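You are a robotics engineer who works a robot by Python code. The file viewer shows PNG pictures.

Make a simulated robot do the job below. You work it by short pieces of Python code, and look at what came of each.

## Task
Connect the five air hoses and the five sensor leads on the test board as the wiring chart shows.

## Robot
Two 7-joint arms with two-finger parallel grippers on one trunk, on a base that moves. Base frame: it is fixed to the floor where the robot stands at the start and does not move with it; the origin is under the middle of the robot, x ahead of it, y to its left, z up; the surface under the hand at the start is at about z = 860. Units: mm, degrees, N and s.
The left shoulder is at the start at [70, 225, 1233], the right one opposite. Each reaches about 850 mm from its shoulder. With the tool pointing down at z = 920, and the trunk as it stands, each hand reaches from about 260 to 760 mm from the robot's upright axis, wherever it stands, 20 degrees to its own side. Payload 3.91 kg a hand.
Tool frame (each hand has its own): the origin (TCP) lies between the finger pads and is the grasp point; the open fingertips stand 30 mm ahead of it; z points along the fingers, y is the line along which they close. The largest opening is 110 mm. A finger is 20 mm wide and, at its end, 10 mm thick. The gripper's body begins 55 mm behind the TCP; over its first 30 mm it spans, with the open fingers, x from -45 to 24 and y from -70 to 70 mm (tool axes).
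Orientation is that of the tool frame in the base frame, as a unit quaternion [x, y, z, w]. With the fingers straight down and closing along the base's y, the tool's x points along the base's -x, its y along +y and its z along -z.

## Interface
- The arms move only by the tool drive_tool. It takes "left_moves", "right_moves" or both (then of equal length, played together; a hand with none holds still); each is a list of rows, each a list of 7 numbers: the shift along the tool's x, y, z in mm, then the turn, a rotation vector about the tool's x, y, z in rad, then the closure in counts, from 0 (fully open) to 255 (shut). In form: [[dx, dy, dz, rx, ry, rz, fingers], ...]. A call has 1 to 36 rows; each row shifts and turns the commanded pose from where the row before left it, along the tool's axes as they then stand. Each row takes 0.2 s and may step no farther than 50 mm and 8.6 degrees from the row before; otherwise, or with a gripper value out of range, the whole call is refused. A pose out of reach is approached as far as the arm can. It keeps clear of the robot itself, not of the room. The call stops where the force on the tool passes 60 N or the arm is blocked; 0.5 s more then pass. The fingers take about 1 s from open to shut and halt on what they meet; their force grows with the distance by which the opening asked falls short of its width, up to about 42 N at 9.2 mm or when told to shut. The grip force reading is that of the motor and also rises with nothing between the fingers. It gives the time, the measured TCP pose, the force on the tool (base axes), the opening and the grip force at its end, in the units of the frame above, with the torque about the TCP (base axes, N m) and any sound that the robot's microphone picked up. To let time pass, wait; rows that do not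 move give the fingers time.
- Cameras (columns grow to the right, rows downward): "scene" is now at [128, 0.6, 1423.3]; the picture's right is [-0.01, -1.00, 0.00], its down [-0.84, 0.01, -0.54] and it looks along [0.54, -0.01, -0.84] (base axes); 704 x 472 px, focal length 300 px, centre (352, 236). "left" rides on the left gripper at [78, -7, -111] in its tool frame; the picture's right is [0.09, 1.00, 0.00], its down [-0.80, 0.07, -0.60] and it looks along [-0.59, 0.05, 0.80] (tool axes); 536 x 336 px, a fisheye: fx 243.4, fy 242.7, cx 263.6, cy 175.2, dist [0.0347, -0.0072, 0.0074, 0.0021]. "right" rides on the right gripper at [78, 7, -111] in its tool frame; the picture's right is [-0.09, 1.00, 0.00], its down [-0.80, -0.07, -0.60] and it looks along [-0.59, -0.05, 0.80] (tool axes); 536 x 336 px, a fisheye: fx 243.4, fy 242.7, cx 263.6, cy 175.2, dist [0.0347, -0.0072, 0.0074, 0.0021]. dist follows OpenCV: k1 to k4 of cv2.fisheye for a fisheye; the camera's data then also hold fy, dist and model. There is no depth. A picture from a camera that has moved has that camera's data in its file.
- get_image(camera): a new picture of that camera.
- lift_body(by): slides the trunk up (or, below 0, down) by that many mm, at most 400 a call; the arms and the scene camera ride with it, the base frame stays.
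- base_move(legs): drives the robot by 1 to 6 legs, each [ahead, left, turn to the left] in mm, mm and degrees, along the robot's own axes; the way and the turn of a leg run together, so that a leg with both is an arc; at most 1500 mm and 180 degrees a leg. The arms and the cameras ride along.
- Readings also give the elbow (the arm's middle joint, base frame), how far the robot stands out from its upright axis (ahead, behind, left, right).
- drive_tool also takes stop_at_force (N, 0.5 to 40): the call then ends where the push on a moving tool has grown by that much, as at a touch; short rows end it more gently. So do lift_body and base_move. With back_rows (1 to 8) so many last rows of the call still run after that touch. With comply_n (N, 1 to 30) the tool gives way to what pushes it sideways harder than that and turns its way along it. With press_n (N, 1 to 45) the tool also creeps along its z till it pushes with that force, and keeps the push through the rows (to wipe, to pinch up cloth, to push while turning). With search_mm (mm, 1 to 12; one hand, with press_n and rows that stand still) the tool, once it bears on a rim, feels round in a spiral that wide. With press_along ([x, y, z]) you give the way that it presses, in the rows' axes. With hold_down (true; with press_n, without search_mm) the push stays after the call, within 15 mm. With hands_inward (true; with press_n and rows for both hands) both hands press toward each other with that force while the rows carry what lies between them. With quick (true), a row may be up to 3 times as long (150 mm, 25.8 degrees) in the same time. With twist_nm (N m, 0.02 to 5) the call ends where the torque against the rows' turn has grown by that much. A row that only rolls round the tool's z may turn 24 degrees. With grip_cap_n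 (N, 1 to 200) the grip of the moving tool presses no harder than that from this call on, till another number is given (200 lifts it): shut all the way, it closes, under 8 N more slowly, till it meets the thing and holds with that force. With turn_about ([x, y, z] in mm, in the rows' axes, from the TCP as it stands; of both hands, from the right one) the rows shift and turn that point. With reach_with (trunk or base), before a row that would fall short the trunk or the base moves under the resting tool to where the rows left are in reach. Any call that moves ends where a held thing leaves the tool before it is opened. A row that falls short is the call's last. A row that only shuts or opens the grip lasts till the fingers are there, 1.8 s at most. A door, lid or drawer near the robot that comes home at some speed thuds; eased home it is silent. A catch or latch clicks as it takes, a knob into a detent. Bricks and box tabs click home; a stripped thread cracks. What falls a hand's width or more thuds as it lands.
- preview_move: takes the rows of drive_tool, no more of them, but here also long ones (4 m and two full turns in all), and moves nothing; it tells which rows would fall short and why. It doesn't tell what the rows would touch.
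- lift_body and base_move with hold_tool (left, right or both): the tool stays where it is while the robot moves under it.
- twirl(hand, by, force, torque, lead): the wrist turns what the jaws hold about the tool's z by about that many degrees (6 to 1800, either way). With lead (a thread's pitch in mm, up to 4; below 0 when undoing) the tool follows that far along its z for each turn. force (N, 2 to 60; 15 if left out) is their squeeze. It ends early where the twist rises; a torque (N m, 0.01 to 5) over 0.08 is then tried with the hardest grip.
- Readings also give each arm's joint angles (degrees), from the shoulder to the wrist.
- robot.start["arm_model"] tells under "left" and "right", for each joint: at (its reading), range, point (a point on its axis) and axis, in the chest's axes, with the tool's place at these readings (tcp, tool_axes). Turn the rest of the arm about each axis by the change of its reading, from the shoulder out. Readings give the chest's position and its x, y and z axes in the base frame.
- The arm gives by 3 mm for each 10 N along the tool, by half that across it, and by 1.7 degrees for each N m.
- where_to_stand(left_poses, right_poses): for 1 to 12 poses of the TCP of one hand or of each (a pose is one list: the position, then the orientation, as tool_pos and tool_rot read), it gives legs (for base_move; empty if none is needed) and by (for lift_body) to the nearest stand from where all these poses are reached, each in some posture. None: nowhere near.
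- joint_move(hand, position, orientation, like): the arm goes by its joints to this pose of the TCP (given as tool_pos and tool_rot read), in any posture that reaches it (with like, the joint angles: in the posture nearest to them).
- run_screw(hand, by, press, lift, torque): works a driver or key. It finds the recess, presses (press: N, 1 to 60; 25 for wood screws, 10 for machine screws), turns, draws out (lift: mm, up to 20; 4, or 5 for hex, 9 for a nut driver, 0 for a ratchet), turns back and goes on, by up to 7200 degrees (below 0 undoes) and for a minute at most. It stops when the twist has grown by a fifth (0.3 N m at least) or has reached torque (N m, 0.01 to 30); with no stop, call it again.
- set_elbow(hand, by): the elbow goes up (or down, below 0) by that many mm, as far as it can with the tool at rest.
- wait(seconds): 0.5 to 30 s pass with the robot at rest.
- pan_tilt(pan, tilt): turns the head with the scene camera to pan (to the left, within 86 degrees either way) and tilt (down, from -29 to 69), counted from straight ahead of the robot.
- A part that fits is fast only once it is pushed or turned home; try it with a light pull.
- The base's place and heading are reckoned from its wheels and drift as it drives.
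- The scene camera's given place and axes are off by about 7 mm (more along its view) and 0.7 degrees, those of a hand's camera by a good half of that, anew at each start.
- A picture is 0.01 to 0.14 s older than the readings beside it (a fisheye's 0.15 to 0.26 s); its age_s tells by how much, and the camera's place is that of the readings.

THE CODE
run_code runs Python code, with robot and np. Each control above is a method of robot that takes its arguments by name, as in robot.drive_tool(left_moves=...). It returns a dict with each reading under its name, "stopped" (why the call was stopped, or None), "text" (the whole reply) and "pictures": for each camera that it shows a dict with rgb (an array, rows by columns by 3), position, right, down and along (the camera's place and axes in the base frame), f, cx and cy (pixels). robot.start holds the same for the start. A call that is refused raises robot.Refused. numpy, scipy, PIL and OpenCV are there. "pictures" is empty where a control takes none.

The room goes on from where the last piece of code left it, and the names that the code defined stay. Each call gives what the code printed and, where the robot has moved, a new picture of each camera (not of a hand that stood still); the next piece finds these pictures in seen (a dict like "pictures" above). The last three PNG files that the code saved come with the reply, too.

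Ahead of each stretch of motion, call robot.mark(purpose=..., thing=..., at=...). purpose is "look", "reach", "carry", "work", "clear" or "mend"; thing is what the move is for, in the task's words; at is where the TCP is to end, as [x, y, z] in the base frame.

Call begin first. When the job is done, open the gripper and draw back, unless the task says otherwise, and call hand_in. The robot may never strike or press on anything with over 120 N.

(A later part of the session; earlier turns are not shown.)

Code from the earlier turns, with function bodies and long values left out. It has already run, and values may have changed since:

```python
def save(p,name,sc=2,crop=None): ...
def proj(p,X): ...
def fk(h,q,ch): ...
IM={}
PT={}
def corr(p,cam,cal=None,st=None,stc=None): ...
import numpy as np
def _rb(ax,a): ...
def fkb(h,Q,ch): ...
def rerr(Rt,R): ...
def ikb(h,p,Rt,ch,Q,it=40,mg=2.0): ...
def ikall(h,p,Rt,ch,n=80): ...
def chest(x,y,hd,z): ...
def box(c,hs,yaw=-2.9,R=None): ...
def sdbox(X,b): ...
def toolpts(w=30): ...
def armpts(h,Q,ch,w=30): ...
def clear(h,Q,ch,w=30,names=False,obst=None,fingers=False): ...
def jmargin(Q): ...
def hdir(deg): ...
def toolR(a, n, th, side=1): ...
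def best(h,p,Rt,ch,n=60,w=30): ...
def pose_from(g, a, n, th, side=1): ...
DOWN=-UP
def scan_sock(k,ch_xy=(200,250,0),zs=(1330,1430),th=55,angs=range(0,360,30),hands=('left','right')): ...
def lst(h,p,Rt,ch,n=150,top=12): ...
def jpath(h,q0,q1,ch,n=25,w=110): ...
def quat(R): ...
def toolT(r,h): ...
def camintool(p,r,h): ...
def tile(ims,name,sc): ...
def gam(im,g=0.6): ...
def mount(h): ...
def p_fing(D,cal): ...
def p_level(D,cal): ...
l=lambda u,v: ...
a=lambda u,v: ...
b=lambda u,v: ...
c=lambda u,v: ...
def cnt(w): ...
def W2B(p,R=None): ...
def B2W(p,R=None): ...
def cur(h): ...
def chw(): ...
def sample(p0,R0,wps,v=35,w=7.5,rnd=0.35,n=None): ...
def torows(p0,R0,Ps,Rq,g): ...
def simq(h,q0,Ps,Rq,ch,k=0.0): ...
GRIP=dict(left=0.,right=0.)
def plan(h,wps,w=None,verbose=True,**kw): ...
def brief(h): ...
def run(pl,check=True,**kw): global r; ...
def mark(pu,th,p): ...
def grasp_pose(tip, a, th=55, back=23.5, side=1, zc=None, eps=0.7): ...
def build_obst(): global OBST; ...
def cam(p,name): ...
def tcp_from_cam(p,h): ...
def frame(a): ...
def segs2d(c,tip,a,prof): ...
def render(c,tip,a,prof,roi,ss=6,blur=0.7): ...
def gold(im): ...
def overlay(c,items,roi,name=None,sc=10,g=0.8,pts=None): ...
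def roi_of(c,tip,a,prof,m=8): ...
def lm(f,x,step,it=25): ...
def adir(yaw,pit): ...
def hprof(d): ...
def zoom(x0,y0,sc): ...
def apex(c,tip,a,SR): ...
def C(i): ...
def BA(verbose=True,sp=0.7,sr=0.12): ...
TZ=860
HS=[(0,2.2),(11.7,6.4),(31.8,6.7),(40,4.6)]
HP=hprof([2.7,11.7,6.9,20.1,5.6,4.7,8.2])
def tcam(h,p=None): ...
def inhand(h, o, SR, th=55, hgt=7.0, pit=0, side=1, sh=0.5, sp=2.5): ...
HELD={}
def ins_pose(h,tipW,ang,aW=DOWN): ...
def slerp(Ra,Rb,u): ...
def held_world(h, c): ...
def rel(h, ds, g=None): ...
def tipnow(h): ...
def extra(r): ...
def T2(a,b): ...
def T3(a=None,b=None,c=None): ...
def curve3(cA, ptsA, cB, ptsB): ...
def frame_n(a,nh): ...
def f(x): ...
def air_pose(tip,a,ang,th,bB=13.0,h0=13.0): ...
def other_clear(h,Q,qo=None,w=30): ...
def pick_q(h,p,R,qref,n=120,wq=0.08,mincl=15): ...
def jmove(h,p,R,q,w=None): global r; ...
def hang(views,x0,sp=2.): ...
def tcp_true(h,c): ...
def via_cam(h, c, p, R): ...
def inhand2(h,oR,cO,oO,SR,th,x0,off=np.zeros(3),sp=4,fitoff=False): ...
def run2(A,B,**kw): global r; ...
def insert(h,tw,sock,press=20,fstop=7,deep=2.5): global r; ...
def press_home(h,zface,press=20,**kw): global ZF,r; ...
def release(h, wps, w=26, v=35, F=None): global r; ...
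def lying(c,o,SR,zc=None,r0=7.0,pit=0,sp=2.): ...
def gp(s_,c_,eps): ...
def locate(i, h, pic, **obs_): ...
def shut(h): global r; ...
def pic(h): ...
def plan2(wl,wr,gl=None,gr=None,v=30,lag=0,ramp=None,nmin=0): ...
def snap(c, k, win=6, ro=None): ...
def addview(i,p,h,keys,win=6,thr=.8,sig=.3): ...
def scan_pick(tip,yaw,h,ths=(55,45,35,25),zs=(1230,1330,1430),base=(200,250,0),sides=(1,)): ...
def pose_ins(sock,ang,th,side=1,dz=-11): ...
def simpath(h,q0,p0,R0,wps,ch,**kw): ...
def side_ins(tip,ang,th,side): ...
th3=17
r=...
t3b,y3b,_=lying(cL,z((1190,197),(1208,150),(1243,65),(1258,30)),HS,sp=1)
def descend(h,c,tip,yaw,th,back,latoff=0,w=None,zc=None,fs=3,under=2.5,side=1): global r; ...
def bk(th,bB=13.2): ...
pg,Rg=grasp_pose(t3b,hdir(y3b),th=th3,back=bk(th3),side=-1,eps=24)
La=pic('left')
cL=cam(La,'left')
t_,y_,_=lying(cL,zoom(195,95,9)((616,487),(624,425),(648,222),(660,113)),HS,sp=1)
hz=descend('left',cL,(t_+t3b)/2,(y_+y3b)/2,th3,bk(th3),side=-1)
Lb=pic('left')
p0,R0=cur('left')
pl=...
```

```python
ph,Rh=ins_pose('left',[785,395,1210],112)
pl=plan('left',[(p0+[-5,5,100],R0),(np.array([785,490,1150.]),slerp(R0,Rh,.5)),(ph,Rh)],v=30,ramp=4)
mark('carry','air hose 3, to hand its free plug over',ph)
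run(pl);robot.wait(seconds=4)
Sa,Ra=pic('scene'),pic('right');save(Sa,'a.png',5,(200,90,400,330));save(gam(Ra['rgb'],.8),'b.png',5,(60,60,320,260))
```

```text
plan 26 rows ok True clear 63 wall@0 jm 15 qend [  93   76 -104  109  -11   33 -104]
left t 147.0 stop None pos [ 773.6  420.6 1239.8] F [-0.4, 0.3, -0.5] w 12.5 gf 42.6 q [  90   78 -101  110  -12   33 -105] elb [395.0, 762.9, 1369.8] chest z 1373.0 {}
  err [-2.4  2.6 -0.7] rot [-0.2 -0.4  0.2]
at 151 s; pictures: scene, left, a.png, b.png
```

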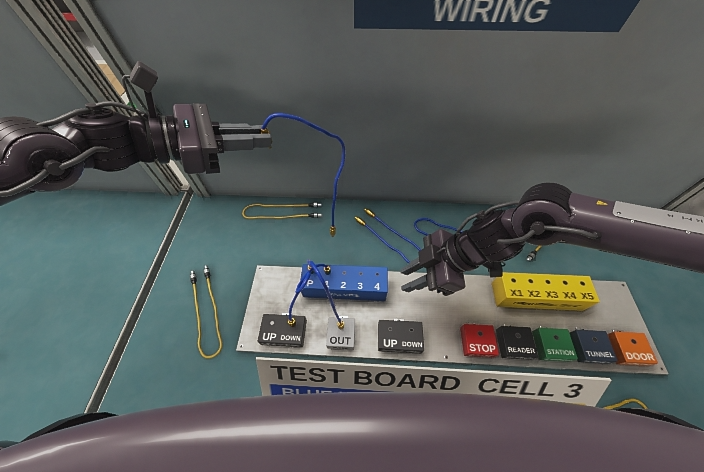

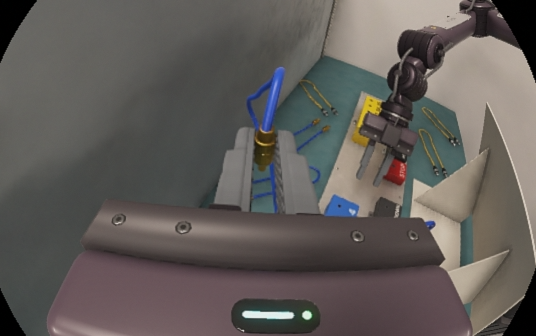

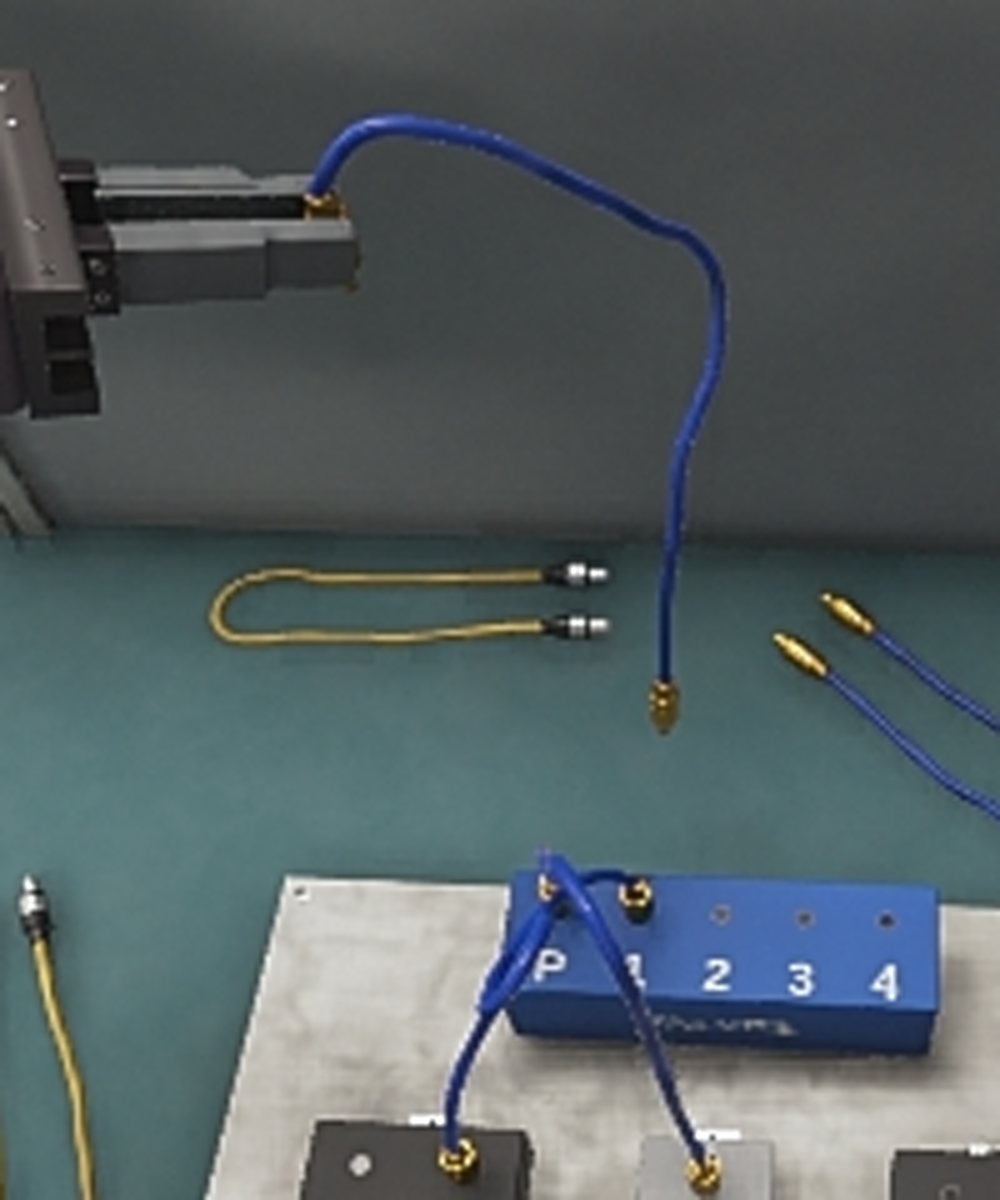

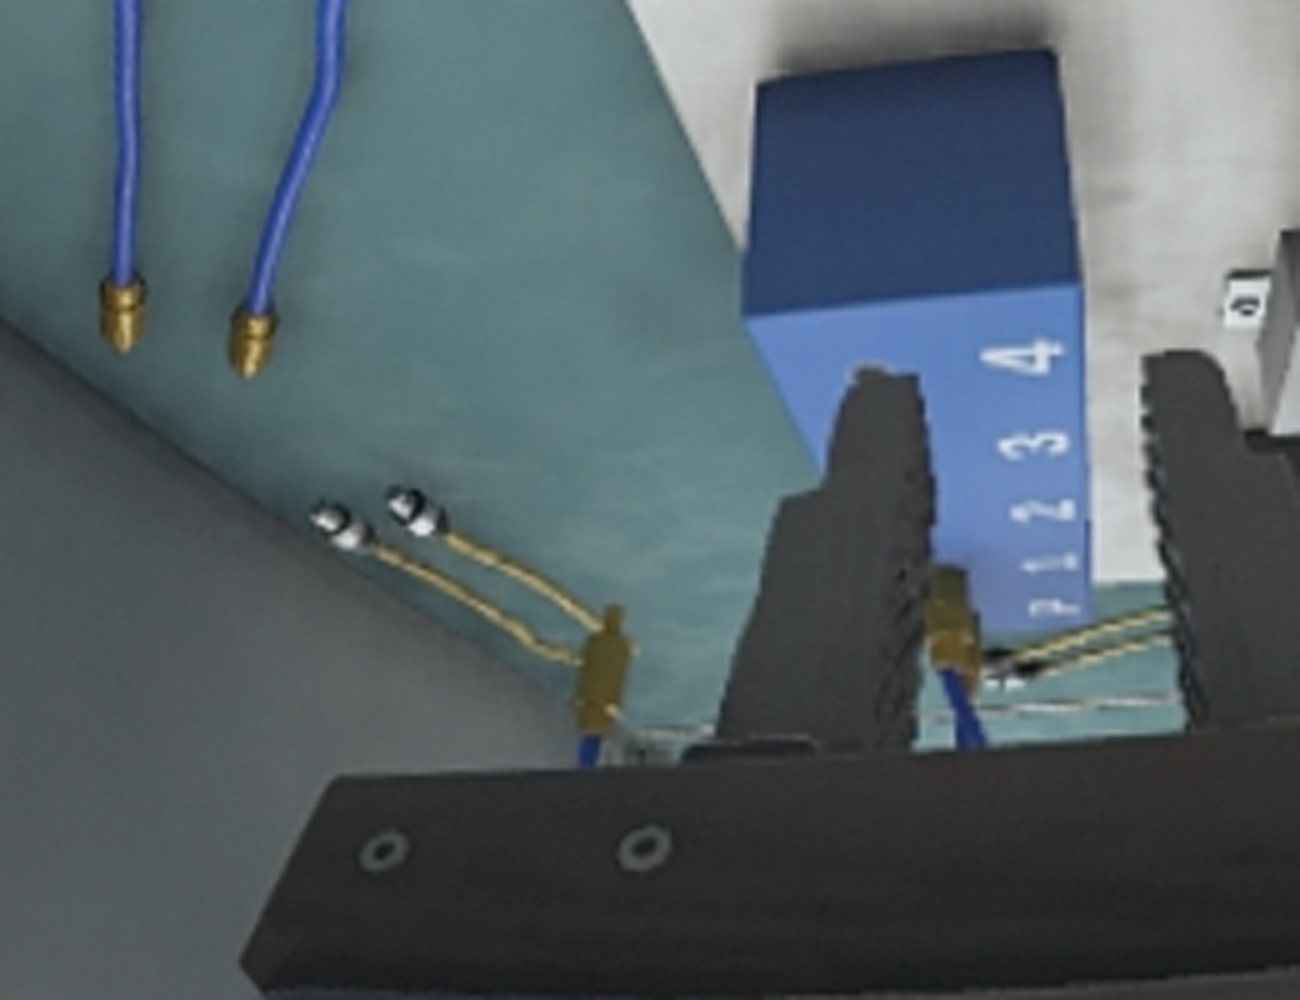

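```python
import inspect
Sa=pic('scene'); Ra=pic('right'); La=pic('left')
save(Sa['rgb'],'s.png',2); save(Ra['rgb'],'r.png',2); save(La['rgb'],'l.png',2)
```

```text
at 151 s; pictures: s.png, r.png, l.png
```

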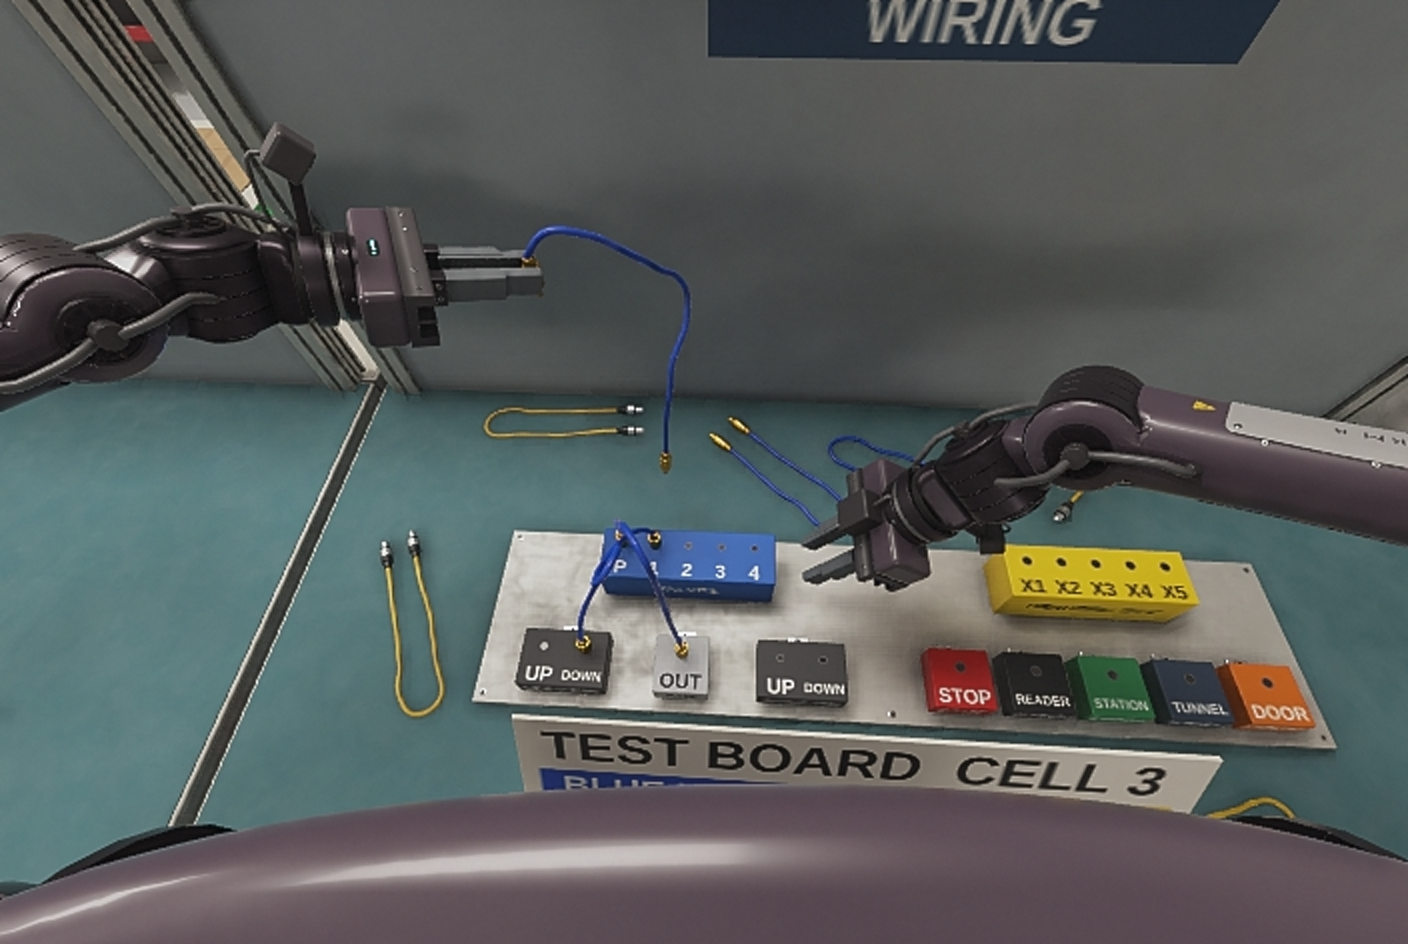

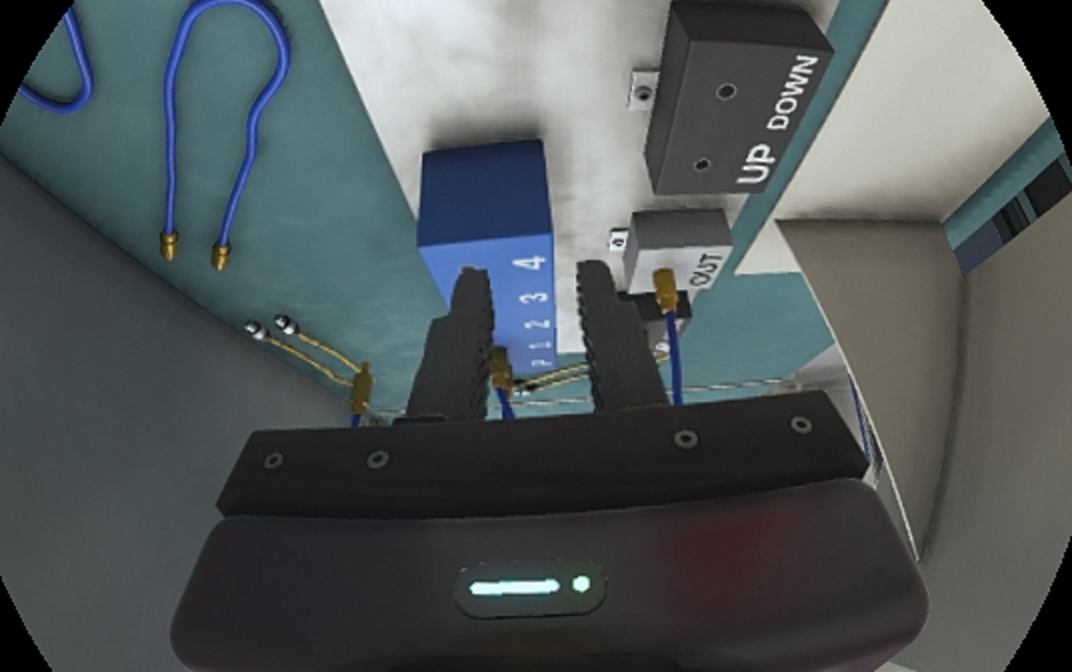

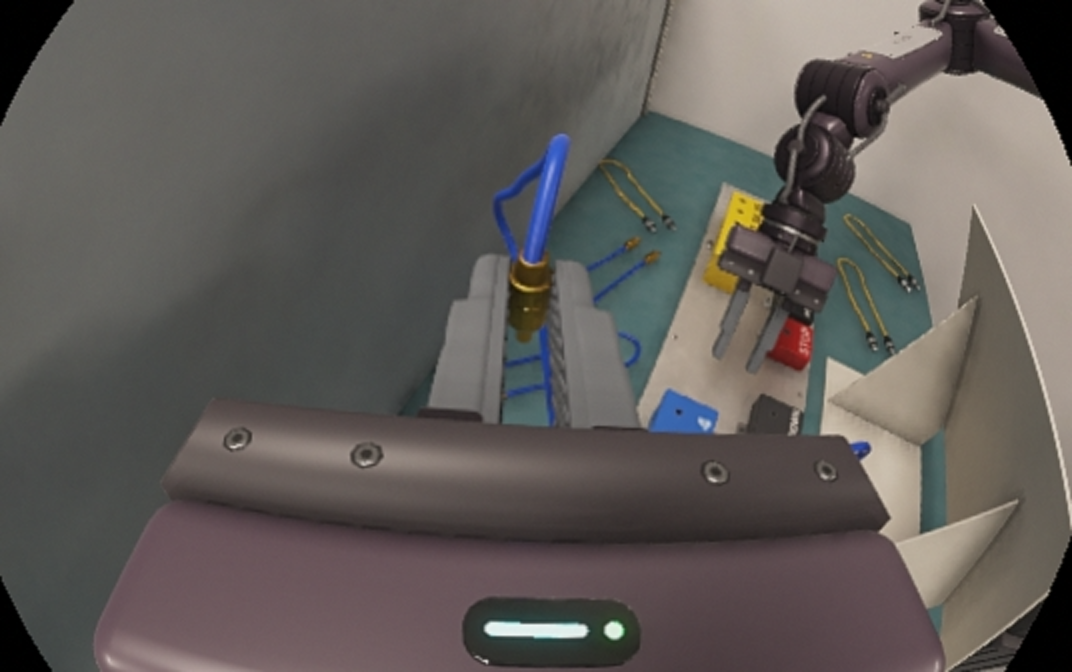

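```python
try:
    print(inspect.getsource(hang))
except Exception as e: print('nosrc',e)
save(Sa['rgb'],'s.png',10,(300,200,370,260)); save(Ra['rgb'],'r.png',10,(150,165,220,225))
print(HS); print(HP); print(HELD); print(GRIP)
print([k for k in r.keys()])
print(r['text'][:1500])
import dis
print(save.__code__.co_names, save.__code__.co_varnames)
```

```text
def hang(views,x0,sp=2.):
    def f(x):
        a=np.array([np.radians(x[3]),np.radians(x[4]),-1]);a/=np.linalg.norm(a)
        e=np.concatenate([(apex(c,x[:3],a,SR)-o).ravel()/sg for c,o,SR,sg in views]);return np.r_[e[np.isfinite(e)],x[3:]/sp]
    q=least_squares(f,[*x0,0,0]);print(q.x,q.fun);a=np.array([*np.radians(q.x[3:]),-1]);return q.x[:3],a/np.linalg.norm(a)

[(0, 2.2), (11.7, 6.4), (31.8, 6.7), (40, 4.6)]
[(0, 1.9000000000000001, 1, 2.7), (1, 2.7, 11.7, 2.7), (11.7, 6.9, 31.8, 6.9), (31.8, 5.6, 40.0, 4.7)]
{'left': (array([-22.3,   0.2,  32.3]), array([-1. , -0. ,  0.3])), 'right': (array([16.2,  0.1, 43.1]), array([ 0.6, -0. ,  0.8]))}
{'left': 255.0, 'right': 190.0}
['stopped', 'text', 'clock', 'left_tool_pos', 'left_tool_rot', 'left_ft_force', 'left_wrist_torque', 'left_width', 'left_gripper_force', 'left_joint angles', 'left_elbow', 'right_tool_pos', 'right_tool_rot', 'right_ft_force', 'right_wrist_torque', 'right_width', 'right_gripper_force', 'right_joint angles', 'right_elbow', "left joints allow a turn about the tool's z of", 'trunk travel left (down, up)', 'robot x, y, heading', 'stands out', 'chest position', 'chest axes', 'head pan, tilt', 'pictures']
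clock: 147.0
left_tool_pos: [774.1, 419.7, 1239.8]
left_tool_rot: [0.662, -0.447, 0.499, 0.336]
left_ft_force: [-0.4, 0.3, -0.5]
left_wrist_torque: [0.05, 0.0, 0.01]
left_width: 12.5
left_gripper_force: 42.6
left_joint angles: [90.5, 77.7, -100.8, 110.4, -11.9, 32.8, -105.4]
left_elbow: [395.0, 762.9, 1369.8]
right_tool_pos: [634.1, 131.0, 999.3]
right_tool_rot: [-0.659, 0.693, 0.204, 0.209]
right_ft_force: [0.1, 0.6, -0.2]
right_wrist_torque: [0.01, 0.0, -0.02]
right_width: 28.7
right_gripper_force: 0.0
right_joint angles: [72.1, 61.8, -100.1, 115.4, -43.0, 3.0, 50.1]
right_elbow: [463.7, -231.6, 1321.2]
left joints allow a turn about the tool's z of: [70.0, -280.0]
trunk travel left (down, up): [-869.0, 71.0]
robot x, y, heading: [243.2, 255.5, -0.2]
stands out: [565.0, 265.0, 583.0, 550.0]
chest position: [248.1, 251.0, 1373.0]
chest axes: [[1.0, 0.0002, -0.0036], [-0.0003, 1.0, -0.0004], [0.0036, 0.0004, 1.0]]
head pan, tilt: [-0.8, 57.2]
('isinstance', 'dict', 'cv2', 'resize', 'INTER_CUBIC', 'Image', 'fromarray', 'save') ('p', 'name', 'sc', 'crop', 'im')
at 151 s; pictures: s.png, r.png
```

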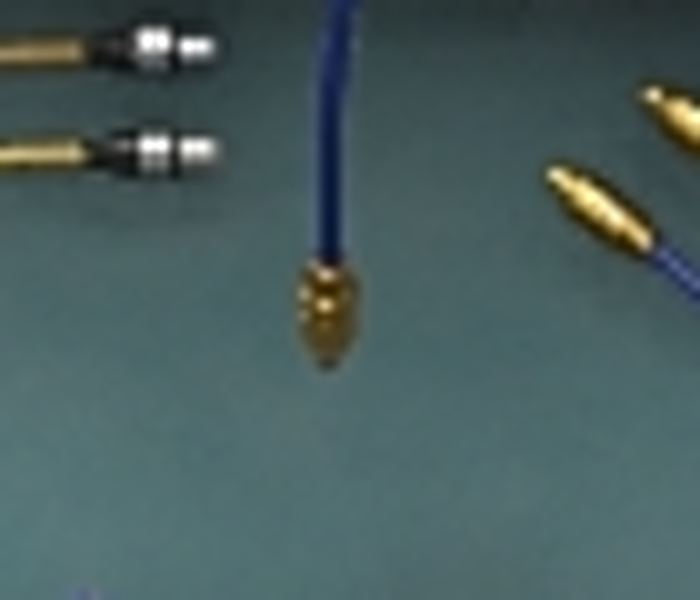

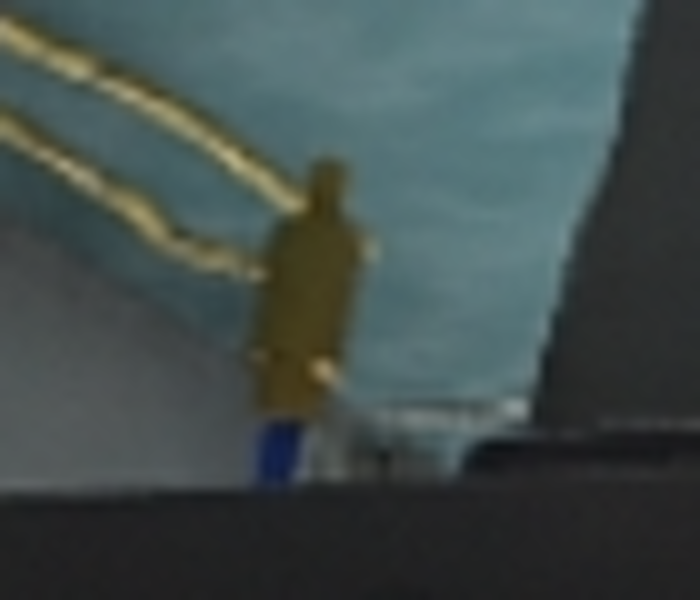

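```python
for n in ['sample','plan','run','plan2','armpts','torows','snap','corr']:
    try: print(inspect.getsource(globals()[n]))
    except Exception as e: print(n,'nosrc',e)
cs=cam(Sa,'scene');cr=cam(Ra,'right')
zs=zoom(300,200,10);zr=zoom(150,165,10)
os_=zs((327,366),(None,None),(None,None),(327,262)); or_=zr((330,160),(320,222),(296,358),(287,418))
tp,aa=hang([(cs,os_,HS,.5),(cr,or_,HS,.5)],(770,300,960),sp=4)
print(tp,aa)
```

```text
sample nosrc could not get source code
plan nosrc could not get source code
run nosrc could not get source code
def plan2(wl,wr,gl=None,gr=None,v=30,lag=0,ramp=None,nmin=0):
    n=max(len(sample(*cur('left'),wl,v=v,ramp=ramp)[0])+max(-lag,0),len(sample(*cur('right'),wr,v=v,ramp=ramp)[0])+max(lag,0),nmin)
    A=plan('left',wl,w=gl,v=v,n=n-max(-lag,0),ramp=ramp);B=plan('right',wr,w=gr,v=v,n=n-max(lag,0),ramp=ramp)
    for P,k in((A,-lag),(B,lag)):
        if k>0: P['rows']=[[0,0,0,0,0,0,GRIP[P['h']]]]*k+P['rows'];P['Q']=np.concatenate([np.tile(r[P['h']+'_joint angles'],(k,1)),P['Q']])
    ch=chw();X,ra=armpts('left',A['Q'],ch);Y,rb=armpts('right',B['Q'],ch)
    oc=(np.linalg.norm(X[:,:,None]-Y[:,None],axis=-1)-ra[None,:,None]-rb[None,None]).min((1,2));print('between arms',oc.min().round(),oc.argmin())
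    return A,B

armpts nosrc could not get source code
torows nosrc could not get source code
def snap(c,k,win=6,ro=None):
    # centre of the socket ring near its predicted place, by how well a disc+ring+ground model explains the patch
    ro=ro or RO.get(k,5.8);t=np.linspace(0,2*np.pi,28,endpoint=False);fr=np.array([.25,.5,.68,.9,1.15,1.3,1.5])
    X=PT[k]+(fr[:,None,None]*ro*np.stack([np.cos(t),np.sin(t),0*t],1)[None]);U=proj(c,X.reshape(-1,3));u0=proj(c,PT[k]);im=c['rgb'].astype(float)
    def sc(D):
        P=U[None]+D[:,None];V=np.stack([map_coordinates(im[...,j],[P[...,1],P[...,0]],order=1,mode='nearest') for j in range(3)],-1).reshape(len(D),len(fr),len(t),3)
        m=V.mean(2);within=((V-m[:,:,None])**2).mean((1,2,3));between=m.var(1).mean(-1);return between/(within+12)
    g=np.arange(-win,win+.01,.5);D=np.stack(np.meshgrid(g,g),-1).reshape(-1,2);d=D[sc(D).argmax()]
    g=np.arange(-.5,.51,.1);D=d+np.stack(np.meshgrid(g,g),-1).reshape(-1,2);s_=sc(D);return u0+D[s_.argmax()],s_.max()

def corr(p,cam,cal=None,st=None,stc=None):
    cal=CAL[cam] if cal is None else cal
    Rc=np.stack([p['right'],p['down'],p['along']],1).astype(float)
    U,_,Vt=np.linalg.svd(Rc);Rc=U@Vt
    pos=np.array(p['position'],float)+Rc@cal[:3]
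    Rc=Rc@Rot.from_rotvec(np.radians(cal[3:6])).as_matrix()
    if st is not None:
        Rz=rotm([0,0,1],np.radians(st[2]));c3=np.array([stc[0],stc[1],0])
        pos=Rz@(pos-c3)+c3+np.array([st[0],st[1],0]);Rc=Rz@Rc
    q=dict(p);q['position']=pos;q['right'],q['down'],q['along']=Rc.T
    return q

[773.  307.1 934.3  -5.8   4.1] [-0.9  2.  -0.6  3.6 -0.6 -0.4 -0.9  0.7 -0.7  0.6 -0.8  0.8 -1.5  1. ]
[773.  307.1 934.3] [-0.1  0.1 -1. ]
at 151 s; pictures: none, as the robot has not moved
```

```python
pg,Rg=air_pose(tp,DOWN,272,55)
print(pg,Rg)
p1=pg+65*hdir(272)+[0,0,8]
pl=plan('right',[(p1,Rg)],w=36,v=30)
print(other_clear('right',pl['Q']).min())
mark('reach','second plug of the LEFT UP hose',pg)
run(pl)
Ra=pic('right');Sa=pic('scene')
cr=cam(Ra,'right');print(proj(cr,tp))
save(Ra,'r.png',2)
```

```text
[773.4 294.7 977.6] [[ 0.  -1.  -0. ]
 [-0.8 -0.   0.6]
 [-0.6  0.  -0.8]]
plan 8 rows ok True clear 90 man@6 jm 31 qend [ 75  29 -99  77 -46  16  47]
222.36937161211307
right t 153.8 stop None pos [776.  230.6 985.3] F [-0.8, 0.3, -0.8] w 35.4 gf 0.0 q [ 76  30 -99  78 -46  15  47] elb [577.0, -108.4, 1304.0] chest z 1371.5 {}
  err [ 0.4  0.8 -0.3] rot [-0.2 -0.1 -0. ]
[271.  145.6]
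at 154 s; pictures: scene, right, r.png
```

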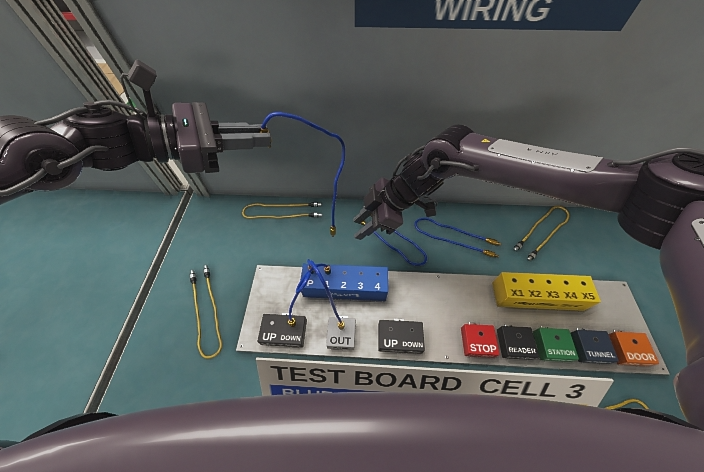

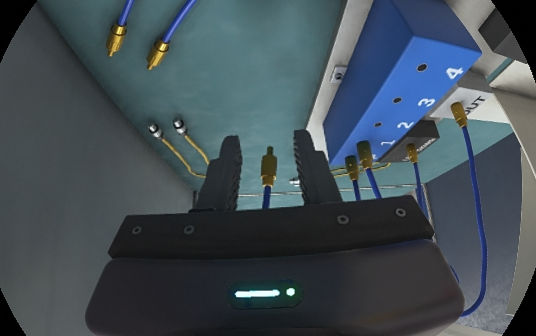

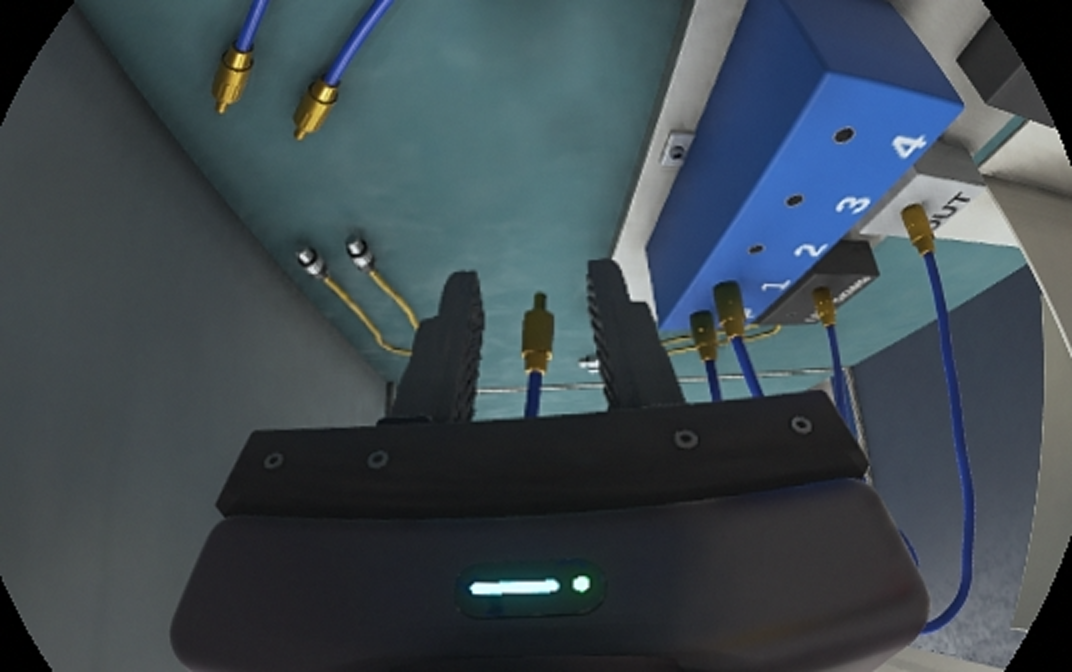

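```python
addview('r30',Ra,'right',['V2','V3','V4'])
save(Ra,'r.png',12,(240,135,300,210));save(Sa,'s.png',12,(310,205,360,250))
```

```text
r30 V2 [-0.2, 0.7] q18.9; V3 [-0.3, 0.5] q34.1; V4 [-0.4, 0.0] q45.5
at 154 s; pictures: r.png, s.png
```

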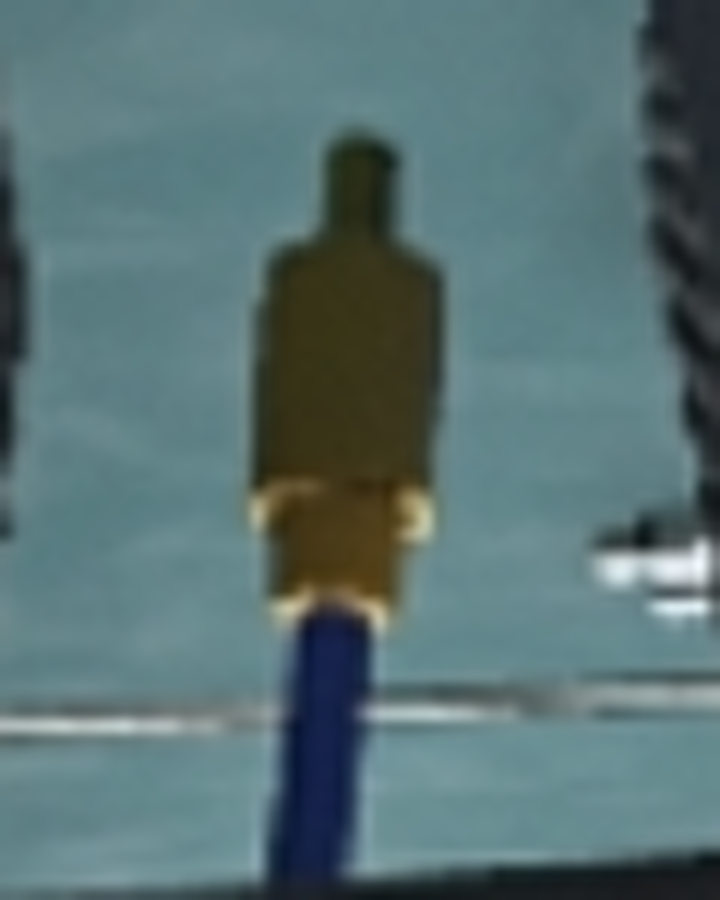

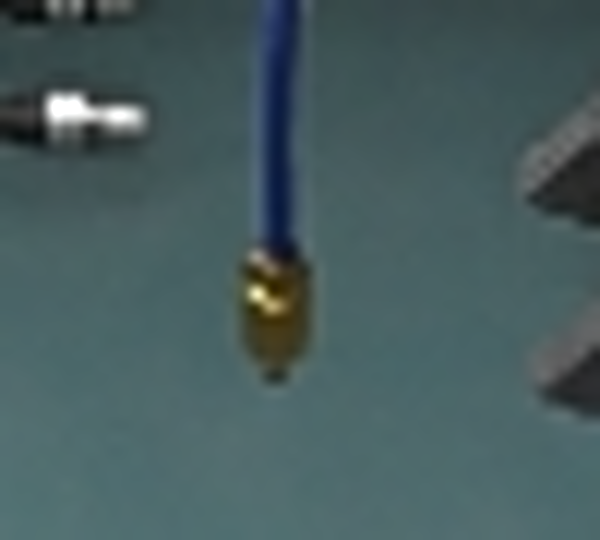

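```python
cs=cam(Sa,'scene');cr2=C('r30')
os_=zoom(310,205,12)((275,381),(None,None),(None,None),(276,285)); or2=zoom(240,135,12)((362,130),(357,236),(342,484),(334,594))
tp,aa=hang([(cs,os_,HS,.8),(cr2,or2,HS,.4),(cr0:=cam(IM['r30'][0],'right'),or2*np.nan,HS,.5)],tp,sp=4)
print(tp,aa)
pg,Rg=air_pose(tp,aa,272,55);pg,Rg=via_cam('right',cr2,pg,Rg);print(pg,cur('right')[0])
```

```text
[774.3 306.7 935.2  -6.3   3.4] [-0.4 -0.1 -0.5 -2.3 -0.1 -0.4 -0.2  0.   0.2 -0.6  0.5  0.6 -1.6  0.8]
[774.3 306.7 935.2] [-0.1  0.1 -1. ]
[777.8 292.8 975.2] [776.  230.6 985.3]
at 154 s; pictures: none, as the robot has not moved
```

```python
pl=plan('right',[(pg,Rg)],v=18)
run(pl)
Ra=pic('right')
save(Ra,'r.png',8,(220,100,330,215))
```

```text
plan 6 rows ok True clear 85 man@5 jm 37 qend [ 73  18 -98  65 -47  22  50]
right t 155.3 stop None pos [778.6 290.8 975. ] F [0.0, -0.4, 0.3] w 35.4 gf 0.1 q [ 73  18 -97  65 -47  22  49] elb [591.9, -53.8, 1283.9] chest z 1371.9 {}
  err [ 0.8 -2.  -0.2] rot [0.3 0.1 0.2]
at 155 s; pictures: scene, right, r.png
```

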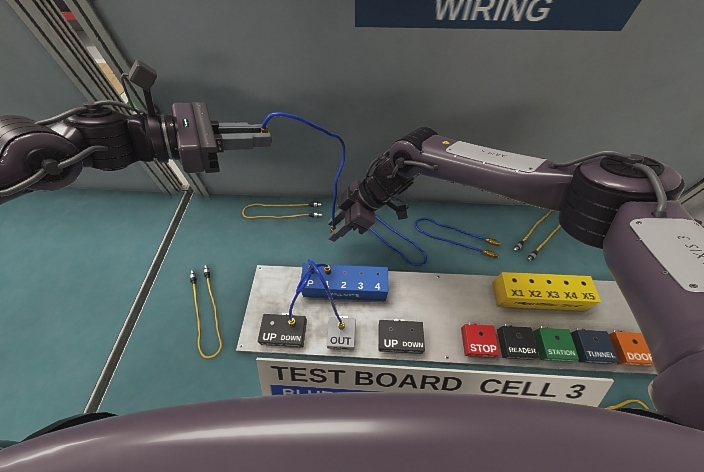

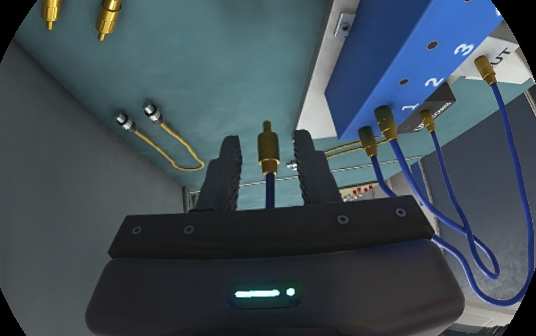

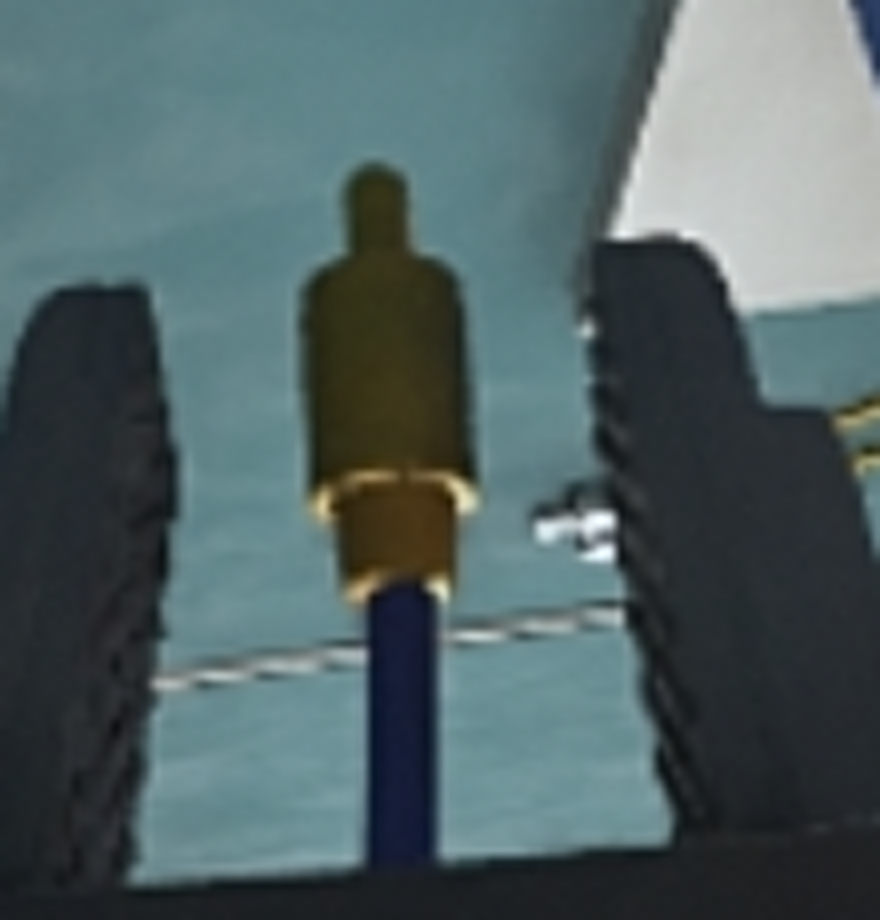

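```python
addview('r31',Ra,'right',['V2','V3'])
cr3=C('r31');or3=zoom(220,100,8)((375,163),(383,250),(394,469),(398,570))
tp3,aa3=hang([(cs,os_,HS,1.),(cr2,or2,HS,.4),(cr3,or3,HS,.4)],tp,sp=4)
pt,Rt=tcp_true('right',cr3);print('in tool',Rt.T@(tp3-pt),Rt.T@aa3)
print(inhand('right',or3,HS,55,13,0,1,4))
```

```text
r31 V2 [-2.6, 3.1] q27.7; V3 [-3.8, 3.8] q43.8
[773.9 308.5 934.9  -7.    5.7] [-1.1  0.1 -0.6 -1.8  1.1  0.8  0.7  0.1  0.5 -1.9  0.5 -0.9 -0.5 -0.9 -1.2 -0.1 -0.4  0.1  0.4  2.2 -1.7  1.4]
in tool [11.4  1.  43.8] [0.5 0.  0.8]
inhand [24.9  7.8 -0.9 -1.8 -0.7] res [ 0.3 -0.3 -0.6  0.2 -0.3 -0.7  0.3  0.8 -1.3 -0.7 -0.9 -0.4]
(array([10.1,  1.2, 46.4]), array([0.5, 0. , 0.8]))
at 155 s; pictures: none, as the robot has not moved
```

```python
shut('right')
Ra=pic('right');La=pic('left')
save(Ra,'r.png',10,(230,100,310,200));save(La,'l.png',10,(225,100,305,200))
```

```text
shut 12.5 42.0 [0.5, 0.1, -0.6]
at 156 s; pictures: scene, right, r.png, l.png
```

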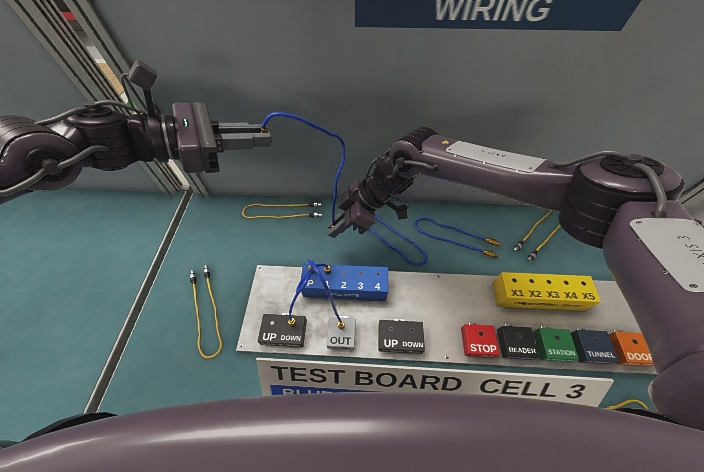

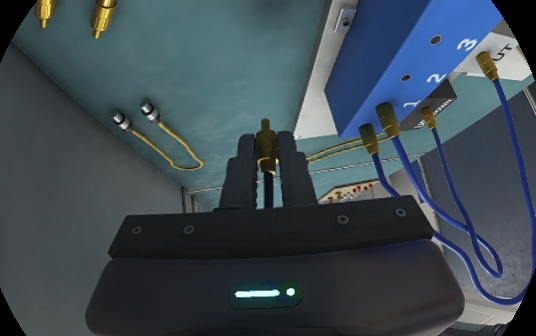

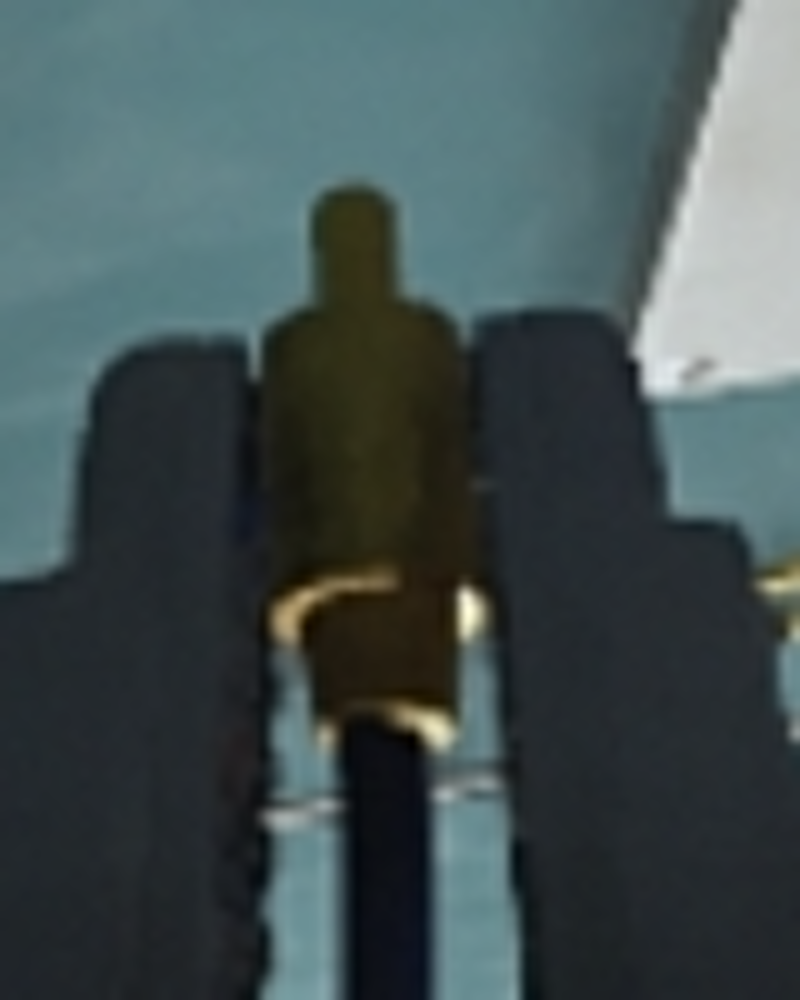

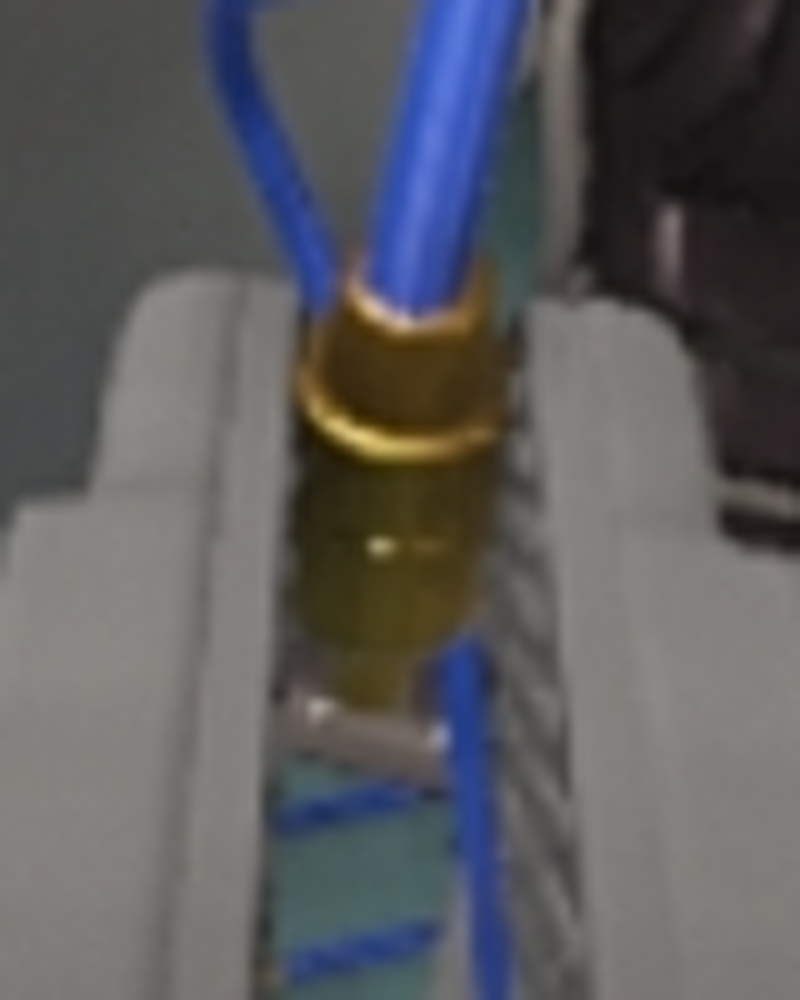

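```python
o=zoom(230,100,10)((354,182),(362,297),(380,570),(386,703))
HELD['right']=inhand('right',o,HS,55,10.5,-1,1,2);print(HELD['right'])
wr=[ins_pose('right',(745,275,962),272),ins_pose('right',PT['V3']+[6,2,24],272),ins_pose('right',PT['V3']+[0,0,7],272)]
wl=[ins_pose('left',(700,455,1185),105),ins_pose('left',(600,462,1080),98),ins_pose('left',PT['AU']+[2,4,45],95),ins_pose('left',PT['AU']+[0,0,7],95)]
A,B=plan2(wl,wr,v=28,ramp=3)
print(len(A['rows']))
```

```text
inhand [25.1 10.  -0.1 -1.  -0.3] res [ 0.1  0.2 -0.1 -0.4 -0.3 -0.1  0.3  0.2 -0.3 -0.  -0.1 -0.1]
(array([12.3,  0.3, 45.1]), array([0.6, 0. , 0.8]))
plan 18 rows ok True clear 44 board@17 jm 23 qend [  58   71 -123   94   11   52 -141]
plan 18 rows ok True clear 86 man@17 jm 36 qend [ 71  41 -98 101 -44   2  52]
between arms 188.0 0
18
at 156 s; pictures: none, as the robot has not moved
```

```python
mark('carry','LEFT UP hose to port 3 and LEFT PIN UP',wr[-1][0])
run2(A,B)
Ra=pic('right');La=pic('left')
addview('r32',Ra,'right',['V2','V3','V4','OUT','BU','BD']);addview('l32',La,'left',['AU'])
print(proj(C('r32'),PT['V3']),proj(C('l32'),PT['AU']))
save(Ra,'r.png',8,(215,50,335,190));save(La,'l.png',8,(205,110,325,230))
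```

```text
left t 160.8 stop None pos [567.7 460.7 941.3] F [-0.7, 0.8, -1.3] w 12.5 gf 41.9 q [  58   71 -124   95   11   51 -142] elb [403.6, 751.1, 1306.8] chest z 1375.5 {}
  err [-1.  -0.2  1.9]
right t 160.8 stop None pos [675.1 224.4 983.6] F [0.3, -0.2, -0.3] w 12.5 gf 42.1 q [ 71  41 -98 101 -44   2  52] elb [537.7, -155.7, 1295.7] chest z 1375.5 {}
  err [ 0.4 -0.1  0.4]
r32 V2 [1.9, -6.5] q0.5; V3 [0.2, 1.6] q18.8; V4 [-0.4, 1.4] q10.5; OUT [-0.1, 0.3] q0.9; BU [0.1, 0.8] q16.3; BD [6.5, -6.5] q0.2
l32 AU [1.3, -4.1] q0.5
[264.4 109.1] [259.3 174.8]
at 161 s; pictures: scene, right, left, r.png, l.png
```

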